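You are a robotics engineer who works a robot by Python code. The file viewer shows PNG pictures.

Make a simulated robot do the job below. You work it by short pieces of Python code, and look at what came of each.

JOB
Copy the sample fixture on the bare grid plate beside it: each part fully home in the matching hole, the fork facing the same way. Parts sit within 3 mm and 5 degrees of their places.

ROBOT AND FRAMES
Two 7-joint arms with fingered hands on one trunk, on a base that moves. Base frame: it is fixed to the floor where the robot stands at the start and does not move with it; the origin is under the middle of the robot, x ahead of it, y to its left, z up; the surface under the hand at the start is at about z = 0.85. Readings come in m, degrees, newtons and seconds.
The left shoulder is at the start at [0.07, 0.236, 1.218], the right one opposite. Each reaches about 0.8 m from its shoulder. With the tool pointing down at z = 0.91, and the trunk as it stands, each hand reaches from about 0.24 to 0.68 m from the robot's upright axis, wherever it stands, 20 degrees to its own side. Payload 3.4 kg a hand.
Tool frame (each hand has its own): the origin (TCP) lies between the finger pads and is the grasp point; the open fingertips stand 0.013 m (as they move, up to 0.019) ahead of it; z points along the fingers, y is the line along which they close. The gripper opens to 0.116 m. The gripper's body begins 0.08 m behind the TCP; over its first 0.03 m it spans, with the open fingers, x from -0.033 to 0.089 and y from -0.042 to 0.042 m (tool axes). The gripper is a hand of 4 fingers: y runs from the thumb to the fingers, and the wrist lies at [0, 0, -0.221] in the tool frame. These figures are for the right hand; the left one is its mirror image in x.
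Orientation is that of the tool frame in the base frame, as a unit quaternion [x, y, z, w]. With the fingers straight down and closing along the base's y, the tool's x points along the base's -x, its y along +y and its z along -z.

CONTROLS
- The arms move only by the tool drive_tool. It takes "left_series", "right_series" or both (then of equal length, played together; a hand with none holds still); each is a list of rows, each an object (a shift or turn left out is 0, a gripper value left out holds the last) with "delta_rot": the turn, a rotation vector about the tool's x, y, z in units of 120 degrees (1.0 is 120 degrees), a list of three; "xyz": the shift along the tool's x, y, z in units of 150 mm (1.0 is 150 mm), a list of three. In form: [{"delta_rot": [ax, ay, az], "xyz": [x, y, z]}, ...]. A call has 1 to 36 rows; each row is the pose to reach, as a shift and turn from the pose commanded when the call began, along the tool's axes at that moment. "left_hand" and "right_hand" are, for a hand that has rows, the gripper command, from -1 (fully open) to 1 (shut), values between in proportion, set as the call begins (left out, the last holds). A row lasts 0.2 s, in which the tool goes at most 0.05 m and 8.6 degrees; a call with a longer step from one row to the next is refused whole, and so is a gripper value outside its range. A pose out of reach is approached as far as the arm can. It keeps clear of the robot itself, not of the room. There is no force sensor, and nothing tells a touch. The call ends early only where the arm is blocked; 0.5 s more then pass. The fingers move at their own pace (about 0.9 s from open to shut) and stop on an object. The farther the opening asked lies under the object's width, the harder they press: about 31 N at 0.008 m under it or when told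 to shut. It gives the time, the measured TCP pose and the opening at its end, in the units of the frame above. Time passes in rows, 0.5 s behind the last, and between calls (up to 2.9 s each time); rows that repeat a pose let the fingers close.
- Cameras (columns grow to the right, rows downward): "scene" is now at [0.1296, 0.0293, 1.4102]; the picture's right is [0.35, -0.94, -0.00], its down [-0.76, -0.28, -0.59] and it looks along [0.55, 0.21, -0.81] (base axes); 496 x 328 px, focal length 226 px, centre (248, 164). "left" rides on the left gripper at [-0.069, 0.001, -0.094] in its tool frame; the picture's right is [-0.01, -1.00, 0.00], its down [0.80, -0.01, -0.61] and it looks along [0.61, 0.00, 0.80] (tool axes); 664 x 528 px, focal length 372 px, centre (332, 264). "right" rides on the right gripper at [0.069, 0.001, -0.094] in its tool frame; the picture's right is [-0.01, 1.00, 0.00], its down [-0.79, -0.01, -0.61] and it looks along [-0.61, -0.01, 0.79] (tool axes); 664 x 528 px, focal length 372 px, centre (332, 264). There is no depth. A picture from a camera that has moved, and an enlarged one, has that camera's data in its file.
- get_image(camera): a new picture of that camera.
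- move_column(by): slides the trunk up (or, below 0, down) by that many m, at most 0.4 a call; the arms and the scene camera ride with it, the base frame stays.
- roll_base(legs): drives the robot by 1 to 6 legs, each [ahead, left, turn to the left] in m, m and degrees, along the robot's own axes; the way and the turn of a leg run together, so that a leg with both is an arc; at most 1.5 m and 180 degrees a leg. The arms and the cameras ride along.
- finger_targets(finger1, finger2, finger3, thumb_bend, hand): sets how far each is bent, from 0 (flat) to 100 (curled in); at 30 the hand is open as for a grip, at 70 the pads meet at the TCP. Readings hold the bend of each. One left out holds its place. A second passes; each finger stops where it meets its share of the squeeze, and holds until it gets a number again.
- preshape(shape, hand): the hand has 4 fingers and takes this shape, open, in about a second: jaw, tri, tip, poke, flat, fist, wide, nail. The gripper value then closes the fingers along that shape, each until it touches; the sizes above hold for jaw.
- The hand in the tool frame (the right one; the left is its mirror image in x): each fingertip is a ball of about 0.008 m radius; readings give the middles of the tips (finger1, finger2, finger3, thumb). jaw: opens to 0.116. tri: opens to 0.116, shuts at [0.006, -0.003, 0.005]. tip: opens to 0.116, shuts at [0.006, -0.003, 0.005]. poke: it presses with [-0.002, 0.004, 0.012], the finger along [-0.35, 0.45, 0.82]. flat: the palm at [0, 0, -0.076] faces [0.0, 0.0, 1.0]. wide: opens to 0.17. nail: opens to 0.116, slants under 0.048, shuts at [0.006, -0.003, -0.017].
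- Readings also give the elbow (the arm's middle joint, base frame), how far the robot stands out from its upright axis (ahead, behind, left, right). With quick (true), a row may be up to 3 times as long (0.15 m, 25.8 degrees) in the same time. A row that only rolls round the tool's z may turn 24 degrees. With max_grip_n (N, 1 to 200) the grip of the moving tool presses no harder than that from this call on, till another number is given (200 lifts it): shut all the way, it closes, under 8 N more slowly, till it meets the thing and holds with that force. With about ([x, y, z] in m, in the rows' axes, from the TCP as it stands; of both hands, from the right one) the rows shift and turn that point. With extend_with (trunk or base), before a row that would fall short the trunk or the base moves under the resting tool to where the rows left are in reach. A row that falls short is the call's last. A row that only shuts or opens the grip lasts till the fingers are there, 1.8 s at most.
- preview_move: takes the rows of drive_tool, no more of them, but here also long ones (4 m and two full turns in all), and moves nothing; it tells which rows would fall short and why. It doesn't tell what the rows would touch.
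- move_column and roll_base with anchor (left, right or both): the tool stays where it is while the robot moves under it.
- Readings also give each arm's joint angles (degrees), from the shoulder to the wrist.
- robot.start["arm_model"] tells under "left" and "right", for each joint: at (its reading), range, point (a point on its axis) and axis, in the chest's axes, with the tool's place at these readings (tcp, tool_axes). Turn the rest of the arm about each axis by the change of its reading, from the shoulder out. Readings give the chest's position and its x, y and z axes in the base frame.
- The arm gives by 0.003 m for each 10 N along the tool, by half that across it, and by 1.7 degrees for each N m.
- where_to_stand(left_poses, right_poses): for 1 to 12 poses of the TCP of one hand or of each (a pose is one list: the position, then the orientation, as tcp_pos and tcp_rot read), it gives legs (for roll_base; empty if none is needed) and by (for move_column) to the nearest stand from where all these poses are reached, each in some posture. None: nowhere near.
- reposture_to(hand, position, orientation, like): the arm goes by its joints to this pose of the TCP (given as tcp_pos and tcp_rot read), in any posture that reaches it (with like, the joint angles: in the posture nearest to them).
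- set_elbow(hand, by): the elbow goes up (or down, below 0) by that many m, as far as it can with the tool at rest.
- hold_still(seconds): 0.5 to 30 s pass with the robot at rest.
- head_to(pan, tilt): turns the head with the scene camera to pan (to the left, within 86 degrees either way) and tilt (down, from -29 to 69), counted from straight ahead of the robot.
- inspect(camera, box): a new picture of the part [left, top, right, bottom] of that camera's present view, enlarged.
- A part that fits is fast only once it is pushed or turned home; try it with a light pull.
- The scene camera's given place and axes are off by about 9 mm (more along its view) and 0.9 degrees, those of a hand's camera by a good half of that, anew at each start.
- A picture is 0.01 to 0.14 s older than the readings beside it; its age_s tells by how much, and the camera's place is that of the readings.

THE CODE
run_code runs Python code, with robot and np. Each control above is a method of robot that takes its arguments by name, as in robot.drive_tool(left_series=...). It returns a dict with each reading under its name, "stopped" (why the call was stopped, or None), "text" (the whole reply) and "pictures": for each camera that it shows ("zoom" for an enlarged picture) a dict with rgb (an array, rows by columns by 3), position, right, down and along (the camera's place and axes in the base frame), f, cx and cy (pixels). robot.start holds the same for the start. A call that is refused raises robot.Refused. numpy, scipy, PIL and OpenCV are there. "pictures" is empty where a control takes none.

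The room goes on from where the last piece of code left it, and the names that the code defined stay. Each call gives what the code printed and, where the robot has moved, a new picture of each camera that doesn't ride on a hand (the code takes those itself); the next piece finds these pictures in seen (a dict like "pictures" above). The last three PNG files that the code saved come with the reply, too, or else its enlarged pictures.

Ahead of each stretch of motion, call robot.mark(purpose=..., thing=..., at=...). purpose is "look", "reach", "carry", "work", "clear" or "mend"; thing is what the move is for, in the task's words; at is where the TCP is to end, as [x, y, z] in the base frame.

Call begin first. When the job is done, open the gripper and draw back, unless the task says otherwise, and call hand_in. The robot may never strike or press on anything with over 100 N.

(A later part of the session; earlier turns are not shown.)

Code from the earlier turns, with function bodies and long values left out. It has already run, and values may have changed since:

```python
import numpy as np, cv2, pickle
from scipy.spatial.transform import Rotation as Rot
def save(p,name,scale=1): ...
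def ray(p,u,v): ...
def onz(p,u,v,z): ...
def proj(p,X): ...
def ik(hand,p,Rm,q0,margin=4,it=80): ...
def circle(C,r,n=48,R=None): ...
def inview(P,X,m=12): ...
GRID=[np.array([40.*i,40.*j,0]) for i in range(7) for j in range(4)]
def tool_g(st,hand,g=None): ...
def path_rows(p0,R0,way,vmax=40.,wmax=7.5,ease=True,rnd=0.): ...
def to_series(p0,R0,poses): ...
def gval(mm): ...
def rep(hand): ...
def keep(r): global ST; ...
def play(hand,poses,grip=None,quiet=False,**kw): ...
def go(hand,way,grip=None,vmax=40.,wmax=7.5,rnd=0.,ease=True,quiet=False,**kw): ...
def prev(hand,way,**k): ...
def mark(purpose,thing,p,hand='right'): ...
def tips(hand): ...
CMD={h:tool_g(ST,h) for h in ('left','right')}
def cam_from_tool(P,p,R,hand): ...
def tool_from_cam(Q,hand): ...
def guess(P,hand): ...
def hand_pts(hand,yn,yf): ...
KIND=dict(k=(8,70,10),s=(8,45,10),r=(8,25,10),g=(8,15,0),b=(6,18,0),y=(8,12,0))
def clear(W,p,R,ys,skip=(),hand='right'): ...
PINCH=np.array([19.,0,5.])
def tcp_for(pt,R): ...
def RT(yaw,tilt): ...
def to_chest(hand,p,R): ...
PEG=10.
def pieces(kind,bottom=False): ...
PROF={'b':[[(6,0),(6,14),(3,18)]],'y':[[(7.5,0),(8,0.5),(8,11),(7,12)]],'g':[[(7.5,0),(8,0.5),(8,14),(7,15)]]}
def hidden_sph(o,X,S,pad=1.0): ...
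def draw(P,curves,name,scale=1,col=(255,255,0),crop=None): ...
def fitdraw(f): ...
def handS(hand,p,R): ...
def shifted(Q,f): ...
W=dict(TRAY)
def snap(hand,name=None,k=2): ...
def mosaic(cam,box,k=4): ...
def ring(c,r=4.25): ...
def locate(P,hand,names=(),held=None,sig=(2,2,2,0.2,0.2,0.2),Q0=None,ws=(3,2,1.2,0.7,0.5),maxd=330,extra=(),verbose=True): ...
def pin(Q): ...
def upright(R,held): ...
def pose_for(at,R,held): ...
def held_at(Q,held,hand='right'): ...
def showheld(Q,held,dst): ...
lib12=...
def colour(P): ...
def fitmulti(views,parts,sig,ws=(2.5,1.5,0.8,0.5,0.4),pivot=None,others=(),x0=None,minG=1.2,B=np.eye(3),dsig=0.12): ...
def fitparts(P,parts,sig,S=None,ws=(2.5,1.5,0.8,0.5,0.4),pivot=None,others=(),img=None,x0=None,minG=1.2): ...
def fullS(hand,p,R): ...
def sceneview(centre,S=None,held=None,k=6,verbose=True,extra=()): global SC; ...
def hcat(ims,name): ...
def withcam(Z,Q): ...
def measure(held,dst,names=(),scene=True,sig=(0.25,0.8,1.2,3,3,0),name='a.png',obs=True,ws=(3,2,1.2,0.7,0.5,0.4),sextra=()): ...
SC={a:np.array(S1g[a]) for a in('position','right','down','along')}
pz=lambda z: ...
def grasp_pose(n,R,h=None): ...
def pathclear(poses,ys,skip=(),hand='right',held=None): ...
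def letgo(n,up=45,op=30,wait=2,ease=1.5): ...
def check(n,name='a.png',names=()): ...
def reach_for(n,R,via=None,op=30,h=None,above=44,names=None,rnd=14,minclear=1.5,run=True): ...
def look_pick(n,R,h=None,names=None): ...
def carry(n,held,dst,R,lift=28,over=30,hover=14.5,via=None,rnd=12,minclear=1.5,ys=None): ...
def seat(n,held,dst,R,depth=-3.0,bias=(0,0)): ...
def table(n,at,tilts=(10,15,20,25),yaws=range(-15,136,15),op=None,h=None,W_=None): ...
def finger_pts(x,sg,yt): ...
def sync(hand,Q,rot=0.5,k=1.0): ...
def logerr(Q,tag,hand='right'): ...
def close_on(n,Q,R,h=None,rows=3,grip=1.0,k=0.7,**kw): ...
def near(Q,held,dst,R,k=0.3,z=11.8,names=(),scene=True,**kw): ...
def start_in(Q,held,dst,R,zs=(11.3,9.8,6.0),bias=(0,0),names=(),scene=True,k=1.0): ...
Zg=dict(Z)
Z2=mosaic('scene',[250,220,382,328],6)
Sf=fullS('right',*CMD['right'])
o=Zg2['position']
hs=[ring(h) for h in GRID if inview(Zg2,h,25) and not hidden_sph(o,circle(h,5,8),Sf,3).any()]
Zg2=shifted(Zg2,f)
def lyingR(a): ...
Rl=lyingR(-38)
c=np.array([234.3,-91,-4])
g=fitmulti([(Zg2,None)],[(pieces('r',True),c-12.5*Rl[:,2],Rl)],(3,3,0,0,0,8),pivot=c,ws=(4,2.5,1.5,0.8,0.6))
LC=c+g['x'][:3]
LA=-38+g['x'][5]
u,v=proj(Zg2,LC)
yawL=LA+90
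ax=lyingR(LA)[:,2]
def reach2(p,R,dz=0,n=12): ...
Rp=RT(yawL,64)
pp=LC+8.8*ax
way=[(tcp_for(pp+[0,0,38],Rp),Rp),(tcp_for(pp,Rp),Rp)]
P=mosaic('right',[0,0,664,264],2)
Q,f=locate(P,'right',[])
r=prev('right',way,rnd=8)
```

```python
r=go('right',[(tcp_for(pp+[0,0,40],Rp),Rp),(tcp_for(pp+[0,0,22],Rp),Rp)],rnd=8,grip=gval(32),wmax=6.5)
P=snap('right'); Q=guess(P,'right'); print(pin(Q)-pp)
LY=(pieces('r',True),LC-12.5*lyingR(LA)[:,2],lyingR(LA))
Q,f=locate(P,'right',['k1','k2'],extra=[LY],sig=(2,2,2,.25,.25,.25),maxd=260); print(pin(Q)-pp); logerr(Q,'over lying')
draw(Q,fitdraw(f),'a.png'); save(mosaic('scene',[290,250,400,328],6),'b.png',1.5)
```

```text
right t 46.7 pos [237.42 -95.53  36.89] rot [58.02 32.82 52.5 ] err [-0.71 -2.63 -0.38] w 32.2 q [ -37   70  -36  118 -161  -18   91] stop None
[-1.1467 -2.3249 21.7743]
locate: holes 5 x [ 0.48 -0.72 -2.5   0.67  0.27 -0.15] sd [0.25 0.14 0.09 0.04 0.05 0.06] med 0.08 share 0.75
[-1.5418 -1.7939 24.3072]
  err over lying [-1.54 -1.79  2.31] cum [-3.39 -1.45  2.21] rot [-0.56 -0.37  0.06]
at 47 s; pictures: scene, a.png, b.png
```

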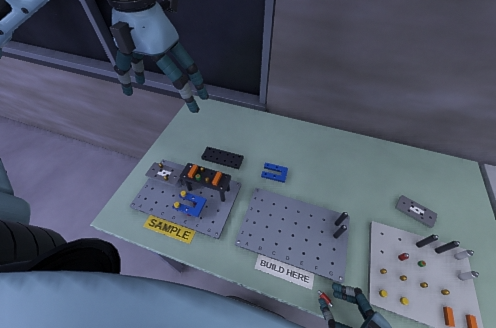

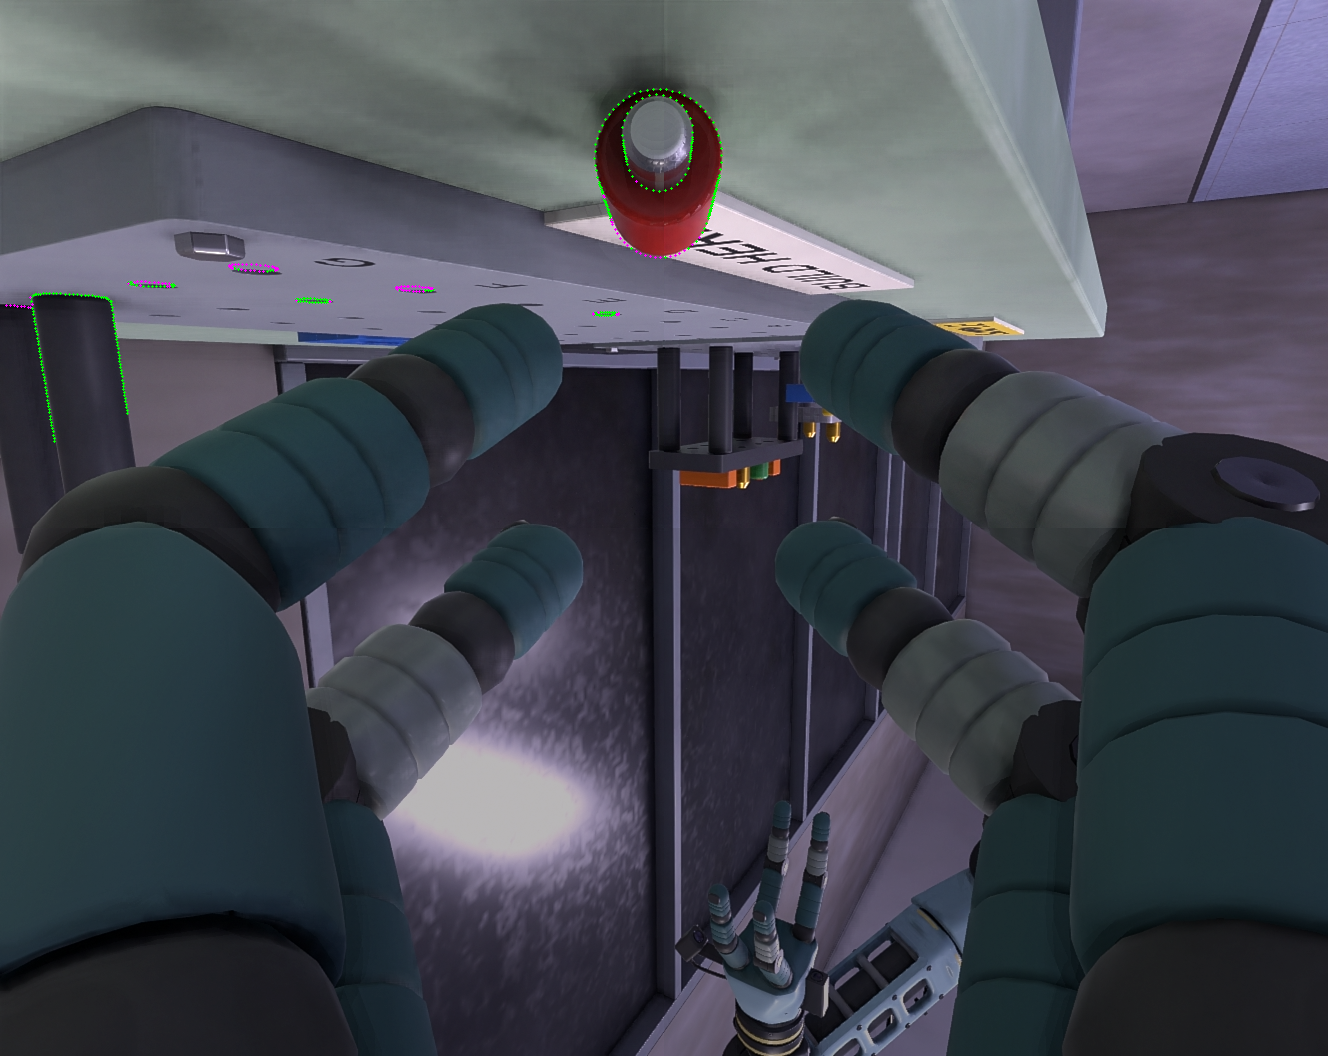

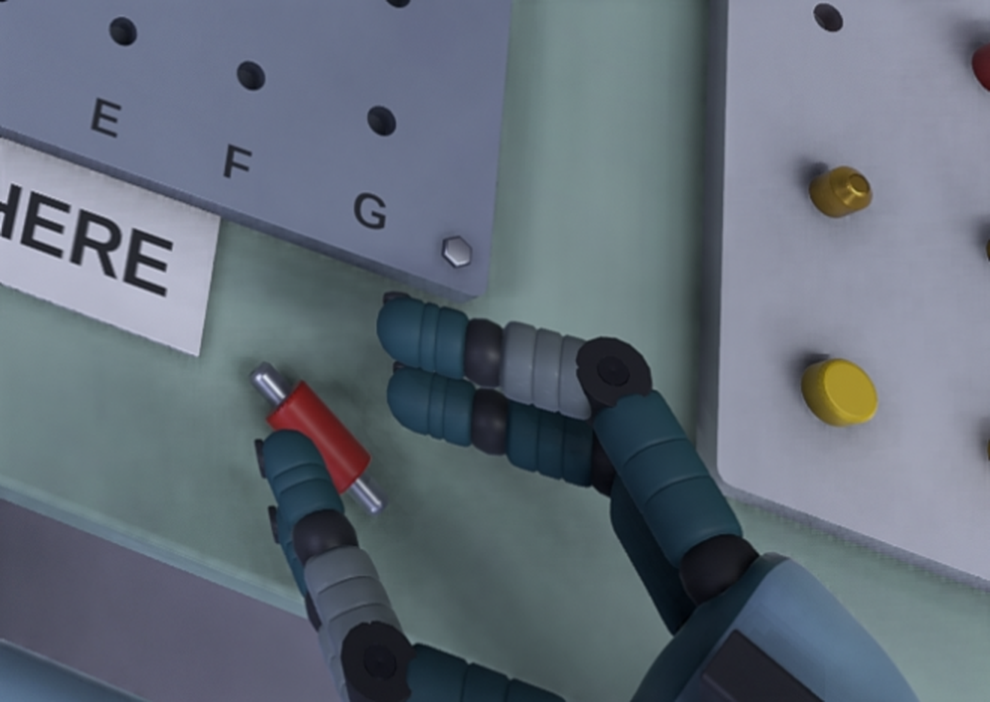

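```python
Q,f=locate(P,'right',['k1','k2'],sig=(1.5,1.5,1.5,.15,.15,.15),maxd=260); print(pin(Q)-pp)
g=fitmulti([(Q,handS('right',*tool_from_cam(Q,'right'))),(Zg2,None)],[LY],(2,2,3,0,0,1),pivot=LC,ws=(3,2,1.2,0.7,0.5)); print(g['x'],g['sd'],g['dil'],[v['share'] for v in g['V']])
draw(Q,fitdraw(f)+fitdraw(g['V'][0]),'a.png',1.5,crop=(0,50,800,450))
LC2=LC+g['x'][:3]; print(LC2,pin(Q)-(LC2+8.8*ax))
# plate thickness from its near corner
d=ray(Q,157,107); d2=ray(Q,175,220); o=Q['position']; t=((np.array([273.2,-38.2])-o[:2])@d[:2])/(d[:2]@d[:2]); t2=((np.array([273.2,-38.2])-o[:2])@d2[:2])/(d2[:2]@d2[:2]); print(o+t*d,o+t2*d2)
```

```text
locate: holes 5 x [ 0.87 -1.74 -0.53  0.01 -0.08 -0.14] sd [0.35 0.33 0.12 0.05 0.05 0.1 ] med 0.05 share 0.94
[-2.0396 -0.5783 22.296 ]
[ 0.6593  0.5798 -1.637   0.      0.      0.3705] [0.0534 0.0439 0.0467 0.     0.     0.1524] [-0.1401 -0.175 ] [0.9661016949152542, 0.4207920792079208]
[234.5351 -89.7602  -5.637 ] [-2.6989 -1.1581 23.933 ]
[273.8655 -37.8609 -13.6458] [273.5197 -38.0358   0.0279]
at 47 s; pictures: a.png
```

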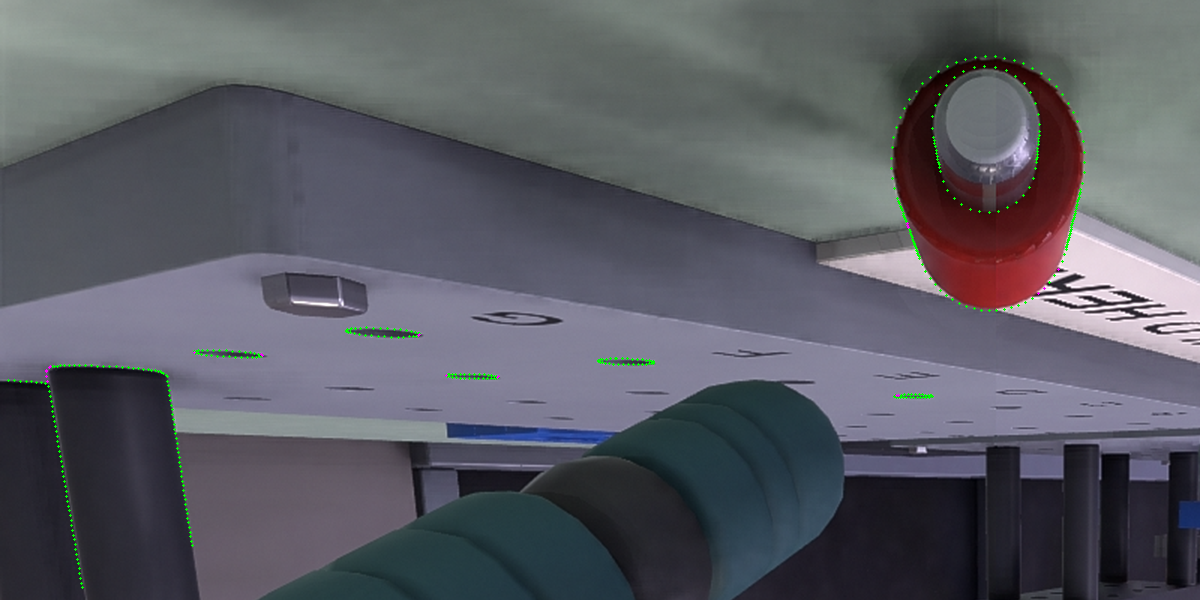

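```python
LC=LC2; LY=(pieces('r',True),LC-12.5*lyingR(LA)[:,2],lyingR(LA)); pp=LC+8.8*ax
sync('right',Q,k=0.8)
play('right',[(tcp_for(pp+[0,0,z],Rp),Rp) for z in(14,6,2,0.5)])
def look_lying():
    P=snap('right'); Qg=guess(P,'right'); p,R=CMD['right']; Qc=cam_from_tool(P,p,Rot.from_matrix([R,tool_from_cam(Qg,'right')[1]]).mean().as_matrix(),'right')
    g=fitmulti([(Qc,handS('right',*tool_from_cam(Qc,'right')))],[LY],(1.5,1.5,2,0,0,1),pivot=pp,ws=(3,2,1.2,0.7,0.5),B=np.stack([ax,np.cross([0,0,1],ax),[0,0,1]],1)); print('post rel. to where the hand thinks (along, across, up)',g['x'].round(2),g['sd'].round(2),g['dil'],g['share'],'hand at',pin(Qc)-pp)
    draw(Qc,fitdraw(g),'a.png',1.3,crop=(250,150,1100,650)); save(mosaic('scene',[300,270,382,328],6),'b.png',2); return Qc,g
Qc,g=look_lying()
```

```text
right t 47.8 pos [239.72 -94.4   15.99] rot [58.02 32.7  52.52] err [ 0.93 -2.09  1.86] w 32.2 q [ -27   69  -47  112 -158  -20   88] stop None
post rel. to where the hand thinks (along, across, up) [-1.24 -0.89 -1.26  0.    0.    0.17] [1.02 0.07 0.07 0.   0.   0.48] [-0.0365] 0.9829059829059829 hand at [-0.0062  0.0049  0.4984]
at 48 s; pictures: scene, a.png, b.png
```

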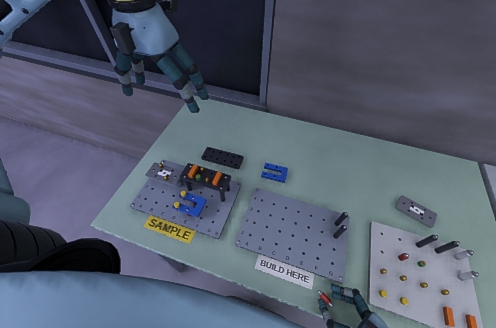

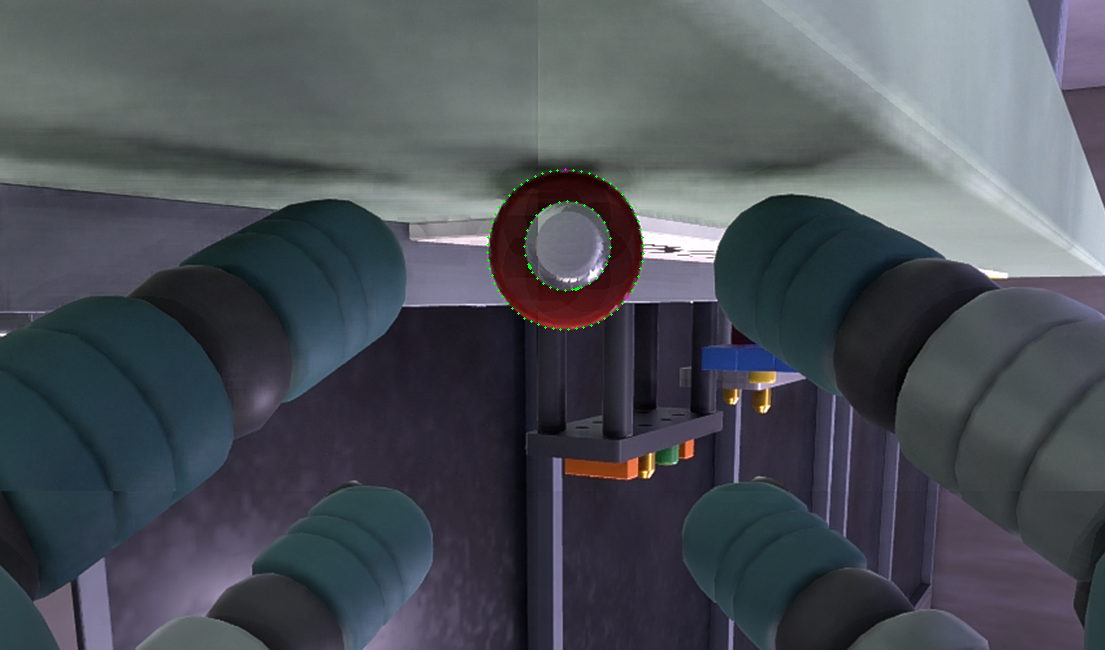

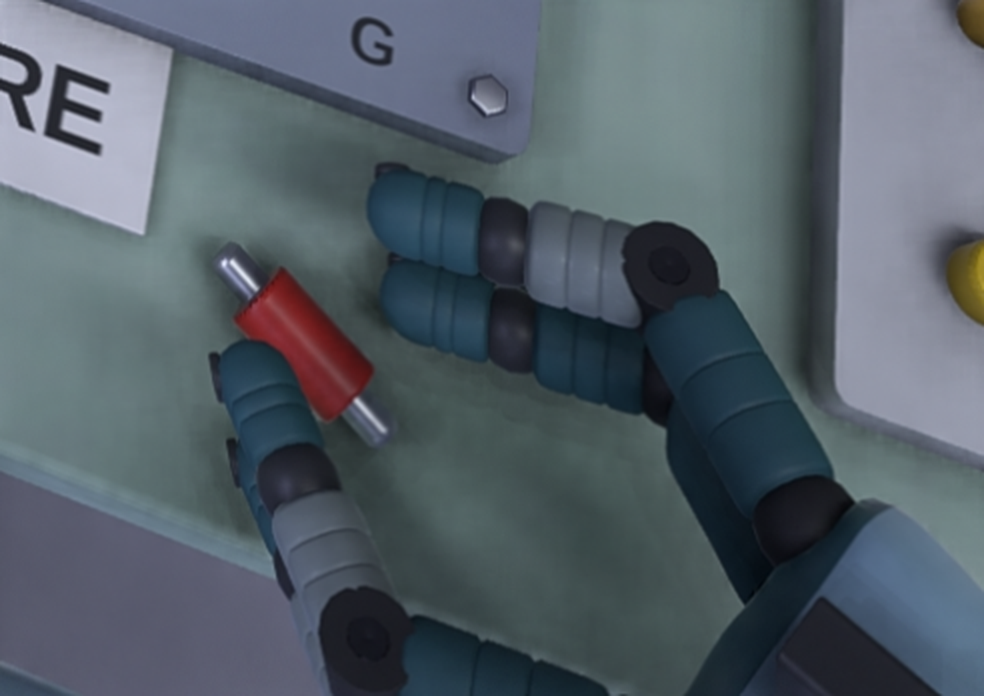

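```python
across=np.cross([0,0,1],ax)
t=pp+[0,0,-1.2]-0.8*across-0.7*ax
play('right',[(tcp_for(t,Rp),Rp)]*1,quiet=True) if False else None
r=play('right',[(tcp_for(t,Rp),Rp)]*4,grip=1.0,max_grip_n=15); print(tips('right'))
Qc,g=look_lying()
```

```text
right t 49.2 pos [238.95 -93.72  13.09] rot [57.89 32.71 52.64] err [ 1.17 -1.08  0.66] w 10.4 q [ -26   68  -47  112 -158  -20   88] stop None
[[ 19.2  14.9   4.5]
 [-19.8   6.2   5. ]
 [-19.6  -9.9   4.5]
 [ 20.  -16.3   5.2]]
post rel. to where the hand thinks (along, across, up) [-1.17 -0.56 -1.21  0.    0.    0.64] [1.08 0.09 0.06 0.   0.   0.53] [-0.064] 0.9294117647058824 hand at [-0.9998 -0.3324 -1.1973]
at 49 s; pictures: scene, a.png, b.png
```

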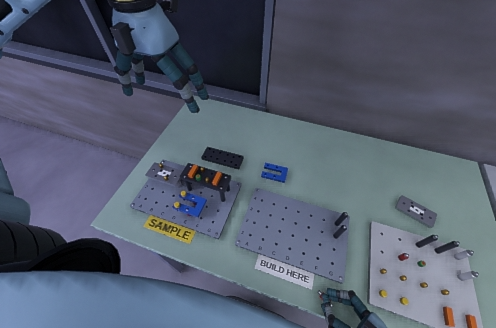

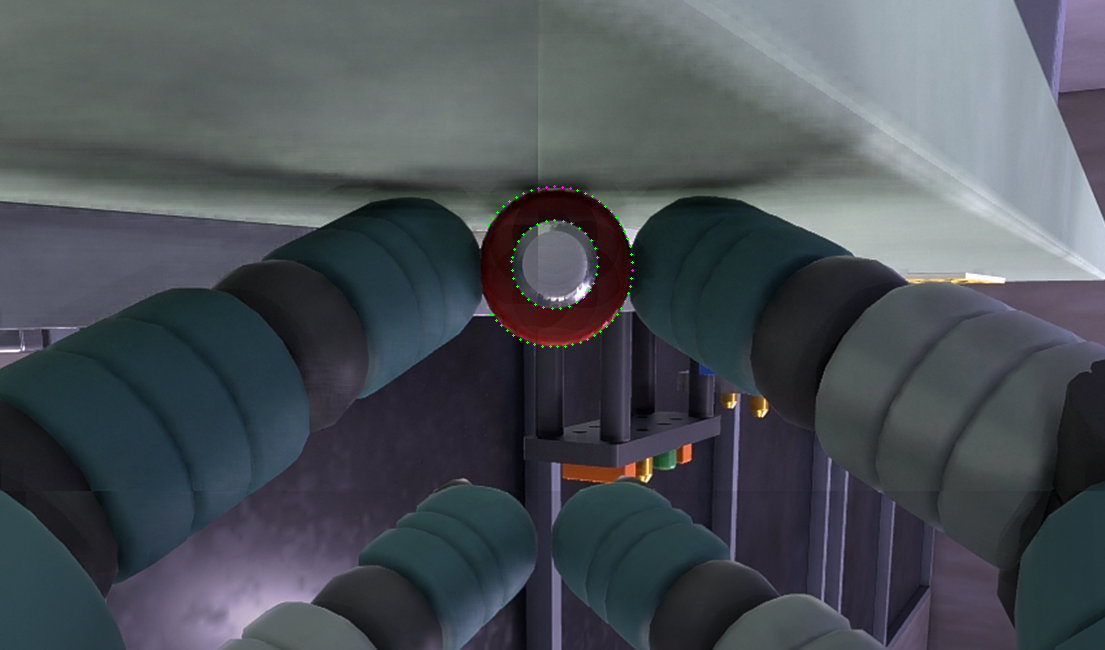

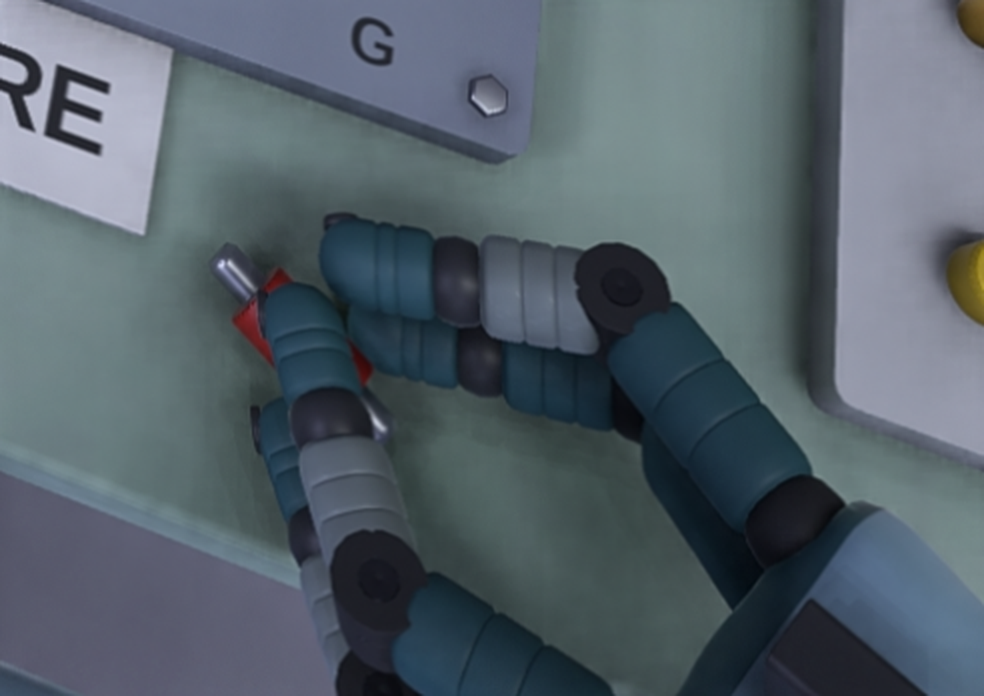

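```python
p,R=tool_from_cam(Qc,'right'); HELD=(LY[0],R.T@(g['R']@LY[1]+g['t']-p),R.T@g['R']@LY[2]); print(HELD[1],HELD[2][:,2],(PINCH-HELD[1])@HELD[2])
Rq=RT(yawL,-26); dst=np.array([160,0,0.]); p0,R0=CMD['right']
way=[(p0+[0,0,22],R0),pose_for(dst+[0,0,42],Rq,HELD),pose_for(dst+[0,0,20],Rq,HELD)]
poses=[(p0+[0,0,6],R0)]+path_rows(p0+[0,0,6],R0,way,rnd=8,wmax=7)
print(len(poses),pathclear(poses,[(15,6)],held=HELD),min(((hand_pts('right',15,6)[:84,:3]@R.T+p)[:,2]-hand_pts('right',15,6)[:84,3]).min() for p,R in poses[2:]))
t=robot.preview_move(right_series=to_series(p0,R0,poses))['text']; print(t)
if 'every row is in reach' in t:
    mark('mend','red post',pose_for(dst,Rq,HELD)[0]); play('right',poses); print(tips('right'))
    P=snap('right','a.png'); save(mosaic('scene',[270,200,380,290],6),'b.png',1.5)
```

```text
[ 9.4536  0.0091 24.5765] [ 0.439  -0.0116 -0.8984] [-0.0169 -0.2427 21.7788]
16 (np.float64(63.1), 'k1', 12) 10.334531616745064
every row is in reach
right fingertips at the last pose, as now bent (base frame): [[0.376, 0.241, 0.906], [0.395, 0.271, 0.889], [0.411, 0.266, 0.89], [0.405, 0.231, 0.906]]
right t 53.0 pos [142.91  10.23  38.99] rot [-23.56 -14.17  57.6 ] err [-0.45  0.48  1.06] w 7.7 q [  47    9  -82   83 -126  111  104] stop None
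[[ 18.9  12.7   3.6]
 [-18.4   3.5   3.4]
 [-18.9  -7.    4.2]
 [ 18.6 -12.7   3.5]]
at 53 s; pictures: scene, a.png, b.png
```

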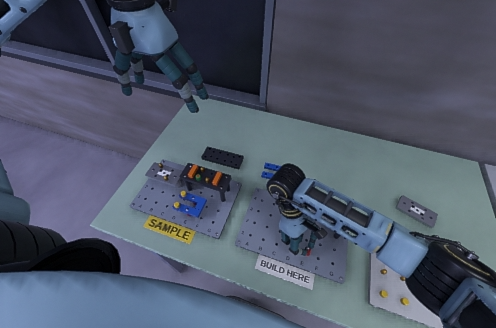

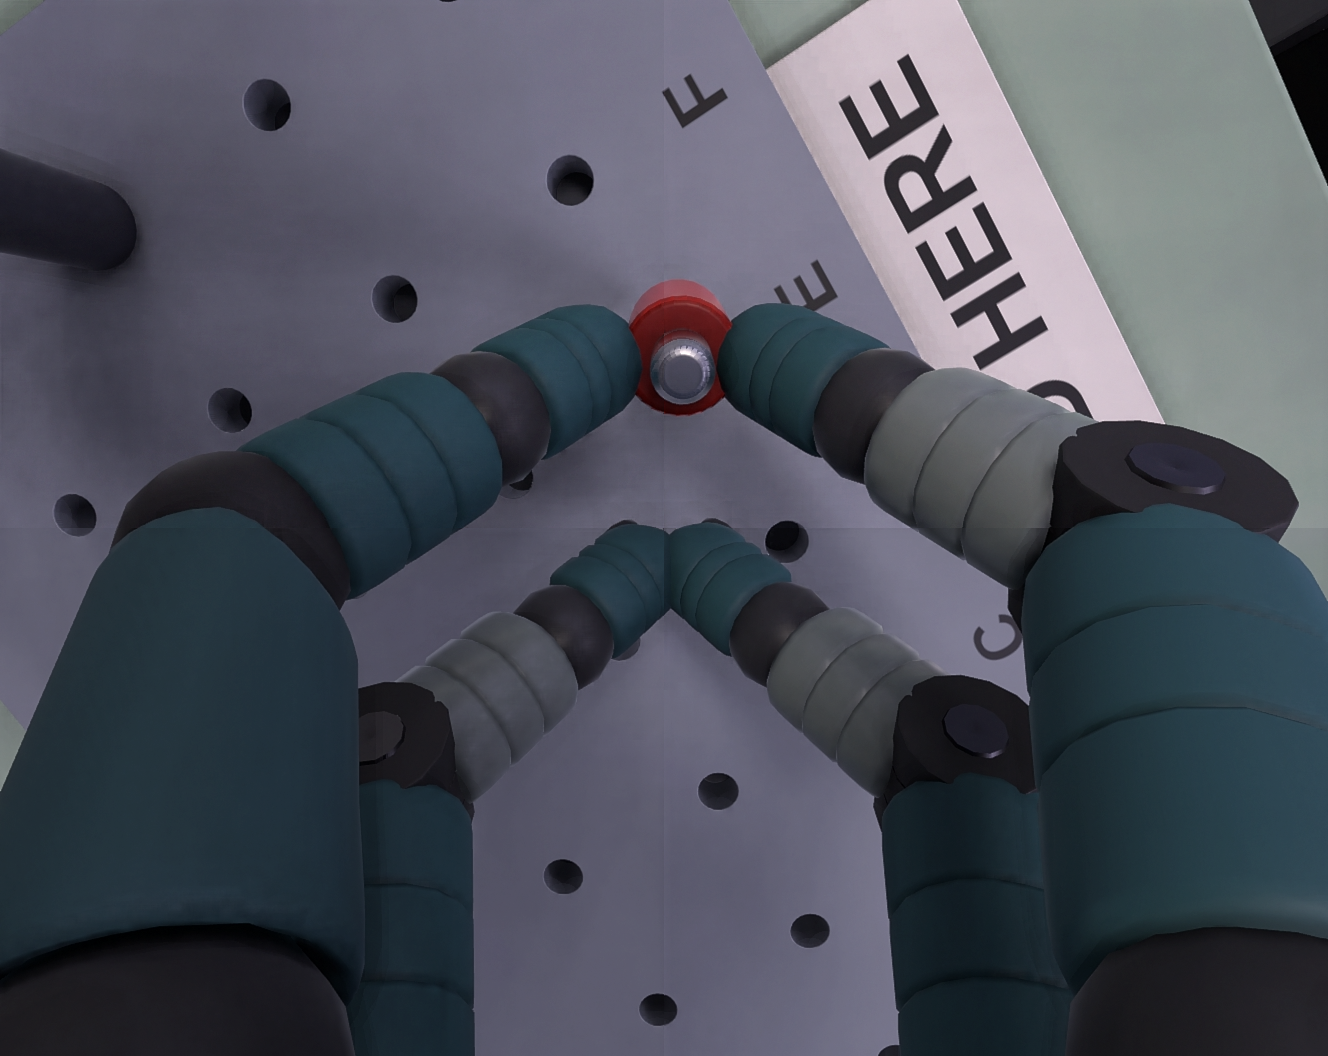

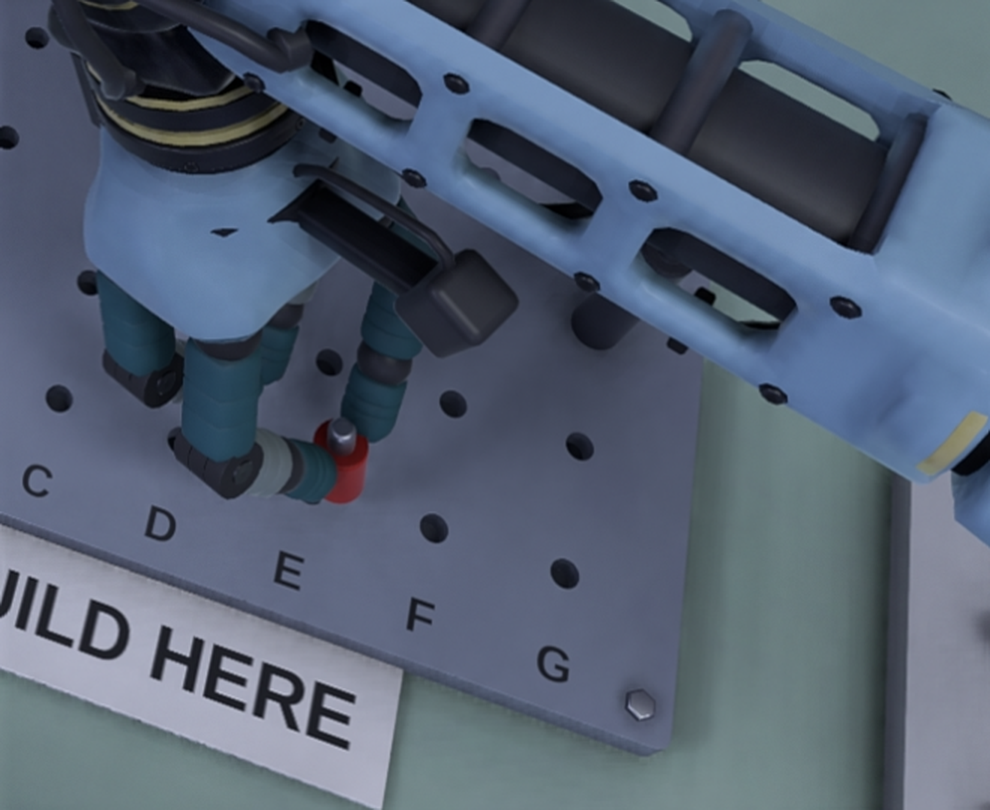

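```python
PROF['r']=[[(7.45,0),(7.9,0.45),(7.9,24.55),(7.45,25)],[(3.9,25),(3.9,34),(2.95,35)]]
def pieces(kind,bottom=False):
    def post(H): return [[(7.45,0),(7.9,0.45),(7.9,H-0.45),(7.45,H)],[(3.9,H),(3.9,H+PEG-1),(2.95,H+PEG)]]
    o=PROF[kind] if kind in PROF else post(KIND[kind][1])
    if bottom: o=o+[[(2.95,-PEG),(3.9,-PEG+1),(3.9,0)]]
    return o
def turnheld(held,deg):
    Ry=Rot.from_euler('y',deg,degrees=True).as_matrix(); return (held[0],PINCH+Ry@(held[1]-PINCH),Ry@held[2])
H0=(pieces('r',True),HELD[1],HELD[2])
Q,H1=measure(turnheld(H0,14),dst,sig=(0.6,1.0,1.5,4,8,0)); logerr(Q,'E1 again')
print('axis in tool',H1[2][:,2],np.degrees(np.arctan2(H1[2][0,2],-H1[2][2,2])),(PINCH-H1[1])@H1[2])
```

```text
locate: holes 3 x [ 0.46  0.29  0.69 -0.02 -0.02  0.04] sd [0.13 0.19 0.4  0.19 0.17 0.09] med 0.02 share 1.0
scene: holes 7 x [-0.76  0.19  0.04  0.   -0.01  0.03] med 0.08 share 0.96
held: x [-0.33  0.53 -0.36 -0.79 -1.94  0.  ] sd [0.09 0.05 0.34 0.22 0.25 0.  ] dil [ 0.07 -0.05] share [0.88, 0.61]
base [ 5.51 -2.11 20.78] tip [ 7.41 -3.1  11.01] lean deg [-10.89   5.66]
  err E1 again [1.3  0.71 0.54] cum [-2.19  0.59  0.68] rot [-0.13 -0.25 -0.22]
axis in tool [ 0.2416  0.0022 -0.9704] 13.979686829928347 [-0.3583  0.2907 22.1206]
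at 53 s; pictures: a.png
```

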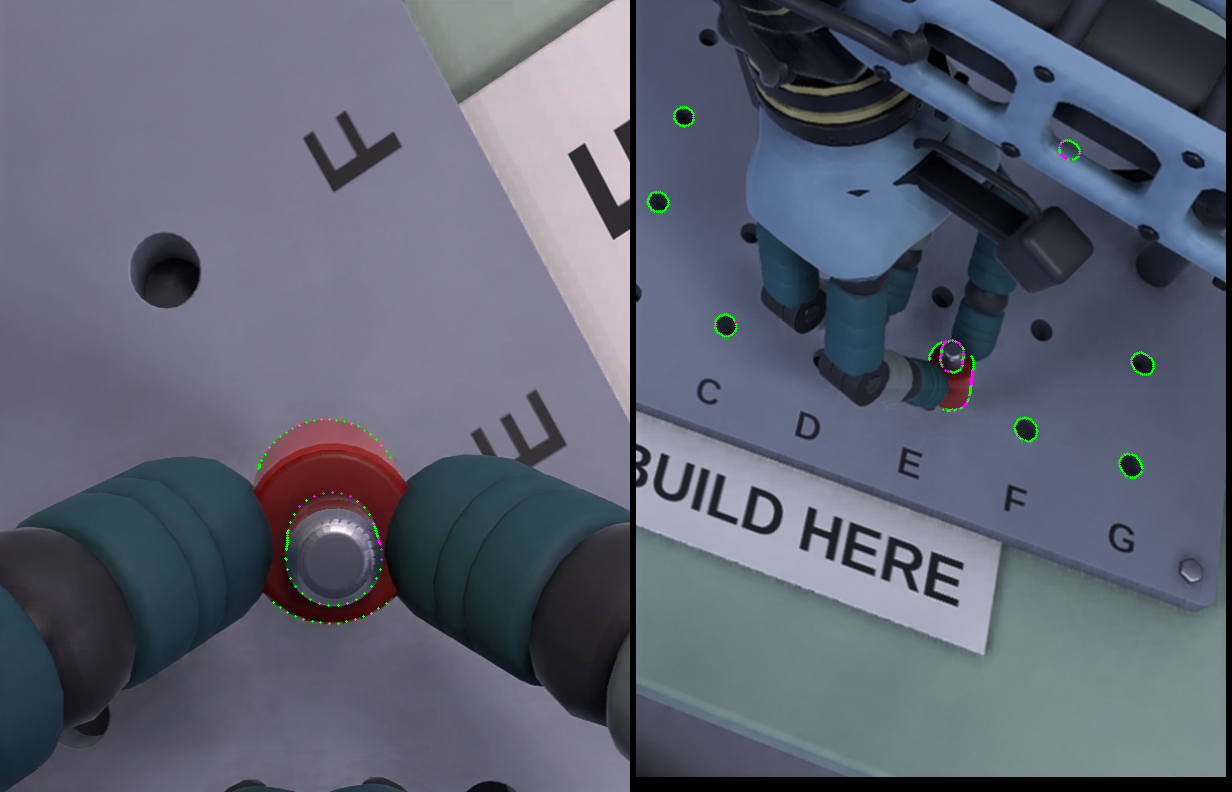

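```python
HELD=H1; Rq=RT(yawL,-14)
sync('right',Q,k=0.3)
play('right',[pose_for(dst+[2,-1,19],RT(yawL,-20),turnheld(HELD,-6)),pose_for(dst+[0,0,15],Rq,HELD),pose_for(dst+[0,0,12.3],Rq,HELD)])
Q,HELD=measure(HELD,dst,sig=(0.4,0.6,1.0,2,3,0)); logerr(Q,'near')
```

```text
right t 54.5 pos [144.37   9.9   34.49] rot [-12.89  -7.28  58.64] err [ 1.38 -0.64 -0.19] w 7.7 q [  47   18  -83   96 -127  100  106] stop None
locate: holes 3 x [-0.83 -0.77  1.18 -0.03 -0.01  0.06] sd [0.14 0.15 0.35 0.18 0.2  0.07] med 0.03 share 1.0
scene: holes 8 x [-0.78  0.2   0.01  0.   -0.02  0.04] med 0.09 share 0.9
held: x [ 0.01  0.17  0.15  1.97 -0.14  0.  ] sd [0.07 0.08 0.35 0.44 0.32 0.  ] dil [-0.08  0.01] share [0.58, 0.65]
base [ 0.74 -0.57 12.25] tip [ 0.57 -0.86  2.25] lean deg [0.98 1.67]
  err near [ 1.22  0.21 -0.21] cum [-1.87  0.31  0.09] rot [-0.06 -0.16 -0.16]
at 55 s; pictures: scene, a.png
```

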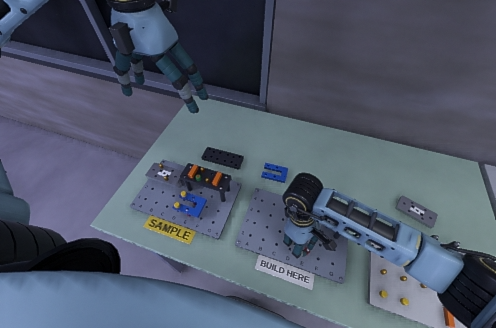

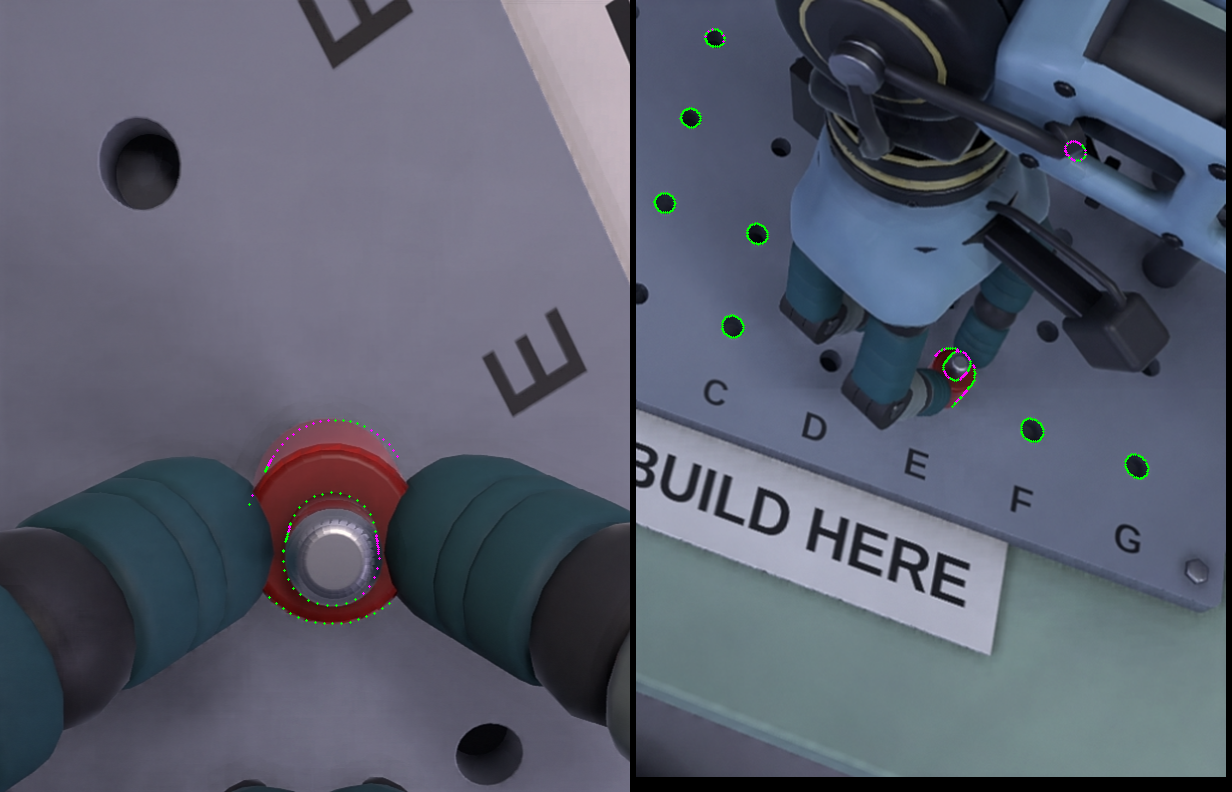

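```python
Q,HELD=measure(H1,dst,sig=(0.2,0.2,0.6,0.5,1,0),ws=(0.6,0.5,0.4),obs=False)
```

```text
locate: holes 3 x [-0.83 -0.77  1.18 -0.03 -0.01  0.06] sd [0.14 0.15 0.35 0.18 0.2  0.07] med 0.03 share 1.0
scene: holes 8 x [-0.78  0.21  0.    0.01 -0.02  0.04] med 0.08 share 0.9
held: x [-0.03 -0.04 -0.06 -0.    0.07  0.  ] sd [0.06 0.05 0.29 0.22 0.22 0.  ] dil [ 0.06 -0.02] share [0.86, 0.74]
base [ 1.35  0.2  12.03] tip [1.39 0.18 2.03] lean deg [-0.23  0.09]
at 55 s; pictures: a.png
```

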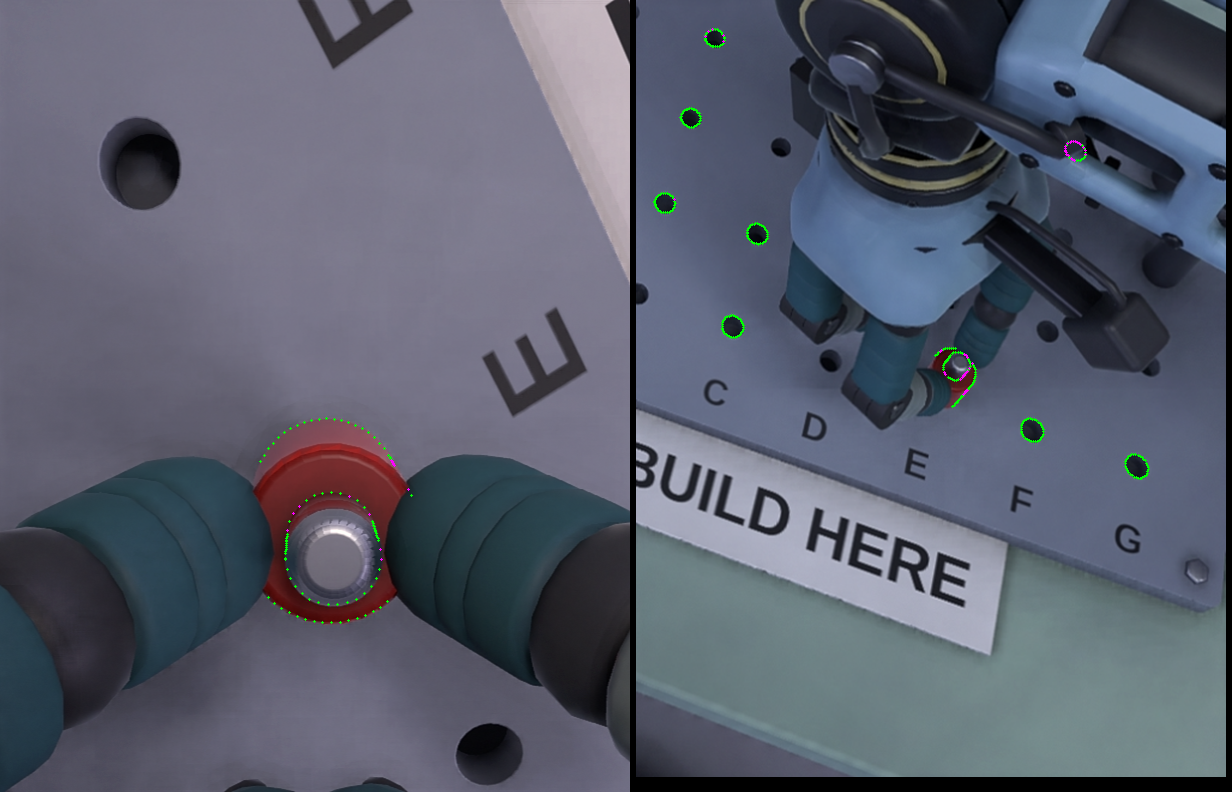

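```python
sync('right',Q)
play('right',[pose_for(dst+[0,0,z],Rq,HELD) for z in(11.8,11,9,6.5)])
Q2,H2=measure(HELD,dst,sig=(0.2,0.3,0.6,1,2,0),ws=(1.0,0.7,0.5,0.4),obs=False); logerr(Q2,'in')
```

```text
right t 55.7 pos [142.92   8.9   29.29] rot [-13.02  -7.38  58.63] err [-0.04 -1.63  0.32] w 7.7 q [  47   18  -83   95 -127  100  106] stop None
locate: holes 3 x [-0.   -1.    0.9  -0.03 -0.01  0.06] sd [0.13 0.14 0.35 0.18 0.2  0.07] med 0.03 share 1.0
scene: holes 7 x [-0.65  0.13 -0.02  0.01 -0.02  0.03] med 0.08 share 0.89
held: x [ 0.11 -0.09  0.   -0.45 -1.73  0.  ] sd [0.06 0.05 0.32 0.31 0.27 0.  ] dil [ 0.05 -0.03] share [0.85, 0.6]
base [0.44 0.1  6.84] tip [ 0.26  0.32 -3.16] lean deg [ 1.03 -1.23]
  err in [ 0.9  -0.51  0.32] cum [-0.98 -0.2   0.41] rot [-0.05 -0.21 -0.12]
at 56 s; pictures: scene, a.png
```

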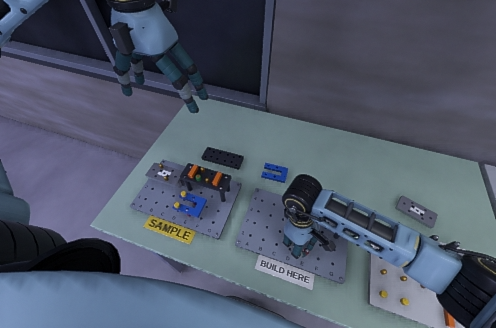

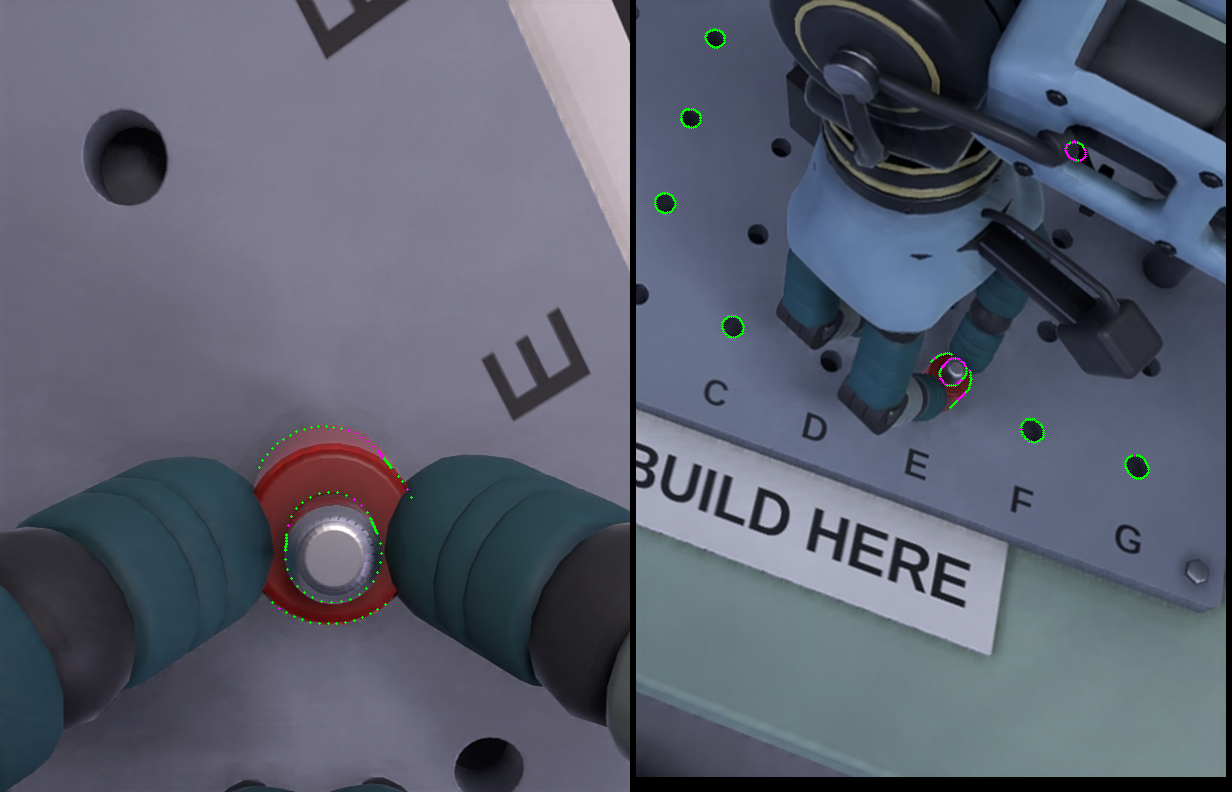

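```python
mark('work','red post',pose_for(dst,Rq,HELD)[0])
play('right',[pose_for(dst+[-0.7,0.4,z],Rq,HELD) for z in(3.5,0.5,-2)])
Q2,H2=measure(H2,dst,sig=(0.2,0.3,0.6,1,2,0),ws=(1.0,0.7,0.5,0.4),obs=False); logerr(Q2,'seat')
```

```text
right t 56.5 pos [143.14   9.87  23.09] rot [-13.02  -7.38  58.63] err [ 0.88 -1.05  2.62] w 7.7 q [  47   18  -83   93 -128   99  106] stop None
locate: holes 3 x [-0.39  0.31  1.39 -0.01 -0.02  0.02] sd [0.11 0.13 0.35 0.18 0.2  0.08] med 0.04 share 1.0
scene: holes 6 x [-0.72  0.21 -0.   -0.01 -0.01  0.04] med 0.08 share 0.87
held: x [-0.06  0.   -0.02  0.19  1.63  0.  ] sd [0.06 0.05 0.33 0.27 0.24 0.  ] dil [0.04 0.01] share [0.84, 0.63]
base [ 0.   -0.16 -0.58] tip [  0.05  -0.13 -10.58] lean deg [-0.27 -0.21]
  err seat [ 0.6  -0.75  1.44] cum [-1.27 -0.44  1.53] rot [-0.07 -0.22 -0.14]
at 57 s; pictures: scene, a.png
```

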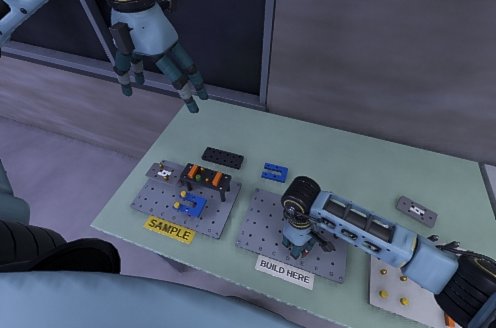

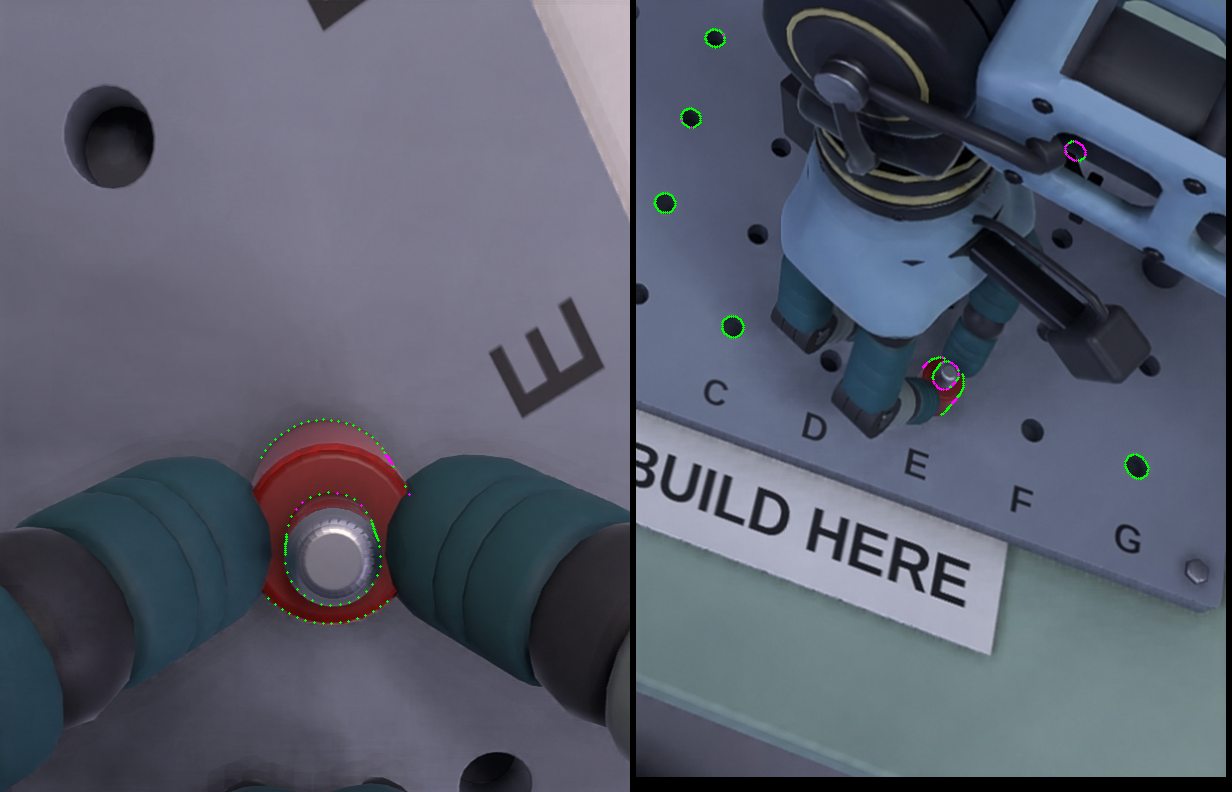

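```python
src=lib12[lib12.index('def fitmulti'):lib12.index('def fitparts')]
src=src.replace("B=np.eye(3),dsig=0.12)","B=np.eye(3),dsig=0.12,dil0=0.0)").replace("dil=np.zeros(nv)","dil=np.zeros(nv)+dil0").replace("y[nf:]/dsig","(y[nf:]-dil0)/dsig")
exec(src); open('lib.py','a').write('\n'+src)
W['r1']=tuple(dst)
letgo('r1',up=36); Q=check('r1','b.png'); logerr(Q,'up'); sync('right',Q,k=0.7)
table('r2',W['r2'],tilts=(0,5,10,15),yaws=range(15,106,15)); table('r2',(160,40,0),tilts=(0,5,10,15),yaws=range(15,106,15))
```

```text
right t 57.9 pos [142.76   9.55  56.09] rot [-12.89  -7.28  58.64] err [ 0.5  -1.37 -0.38] w 31.6 q [  49   19  -81   99 -125  103  108] stop None
locate: holes 3 x [-0.02  0.82  1.33  0.01 -0.03  0.05] sd [0.21 0.2  0.18 0.19 0.18 0.06] med 0.02 share 1.0
scene: holes 6 x [-0.66  0.19 -0.06 -0.   -0.01  0.04] med 0.07 share 0.99
placed r1 x [-0.1  -0.18 -0.29 -0.15  0.39  0.  ] sd [0.11 0.09 0.42 0.23 0.25 0.  ] share [0.81, 0.73]
  err up [ 0.74 -1.07 -0.01] cum [-1.14 -0.76  0.08] rot [-0.04 -0.25 -0.17]
r2  [420, 77, 0]     15   30   45   60   75   90  105
   tilt  0           -2   10   10   12   16   14   15 
   tilt  5           -1    9   11   10   15   14   16 
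   tilt 10            1    7   12    9   13   14   17 
   tilt 15            3    6   13    8   11   14   17 
r2  [160, 40, 0]     15   30   45   60   75   90  105
   tilt  0           23   18   12    5   -2   -6   -2 
   tilt  5           22   17   11    4   -3   -6   -1 
   tilt 10           21   16   10    3   -5   -6   -0 
   tilt 15           20   14    8    1   -6   -5    1
at 58 s; pictures: scene, b.png
```

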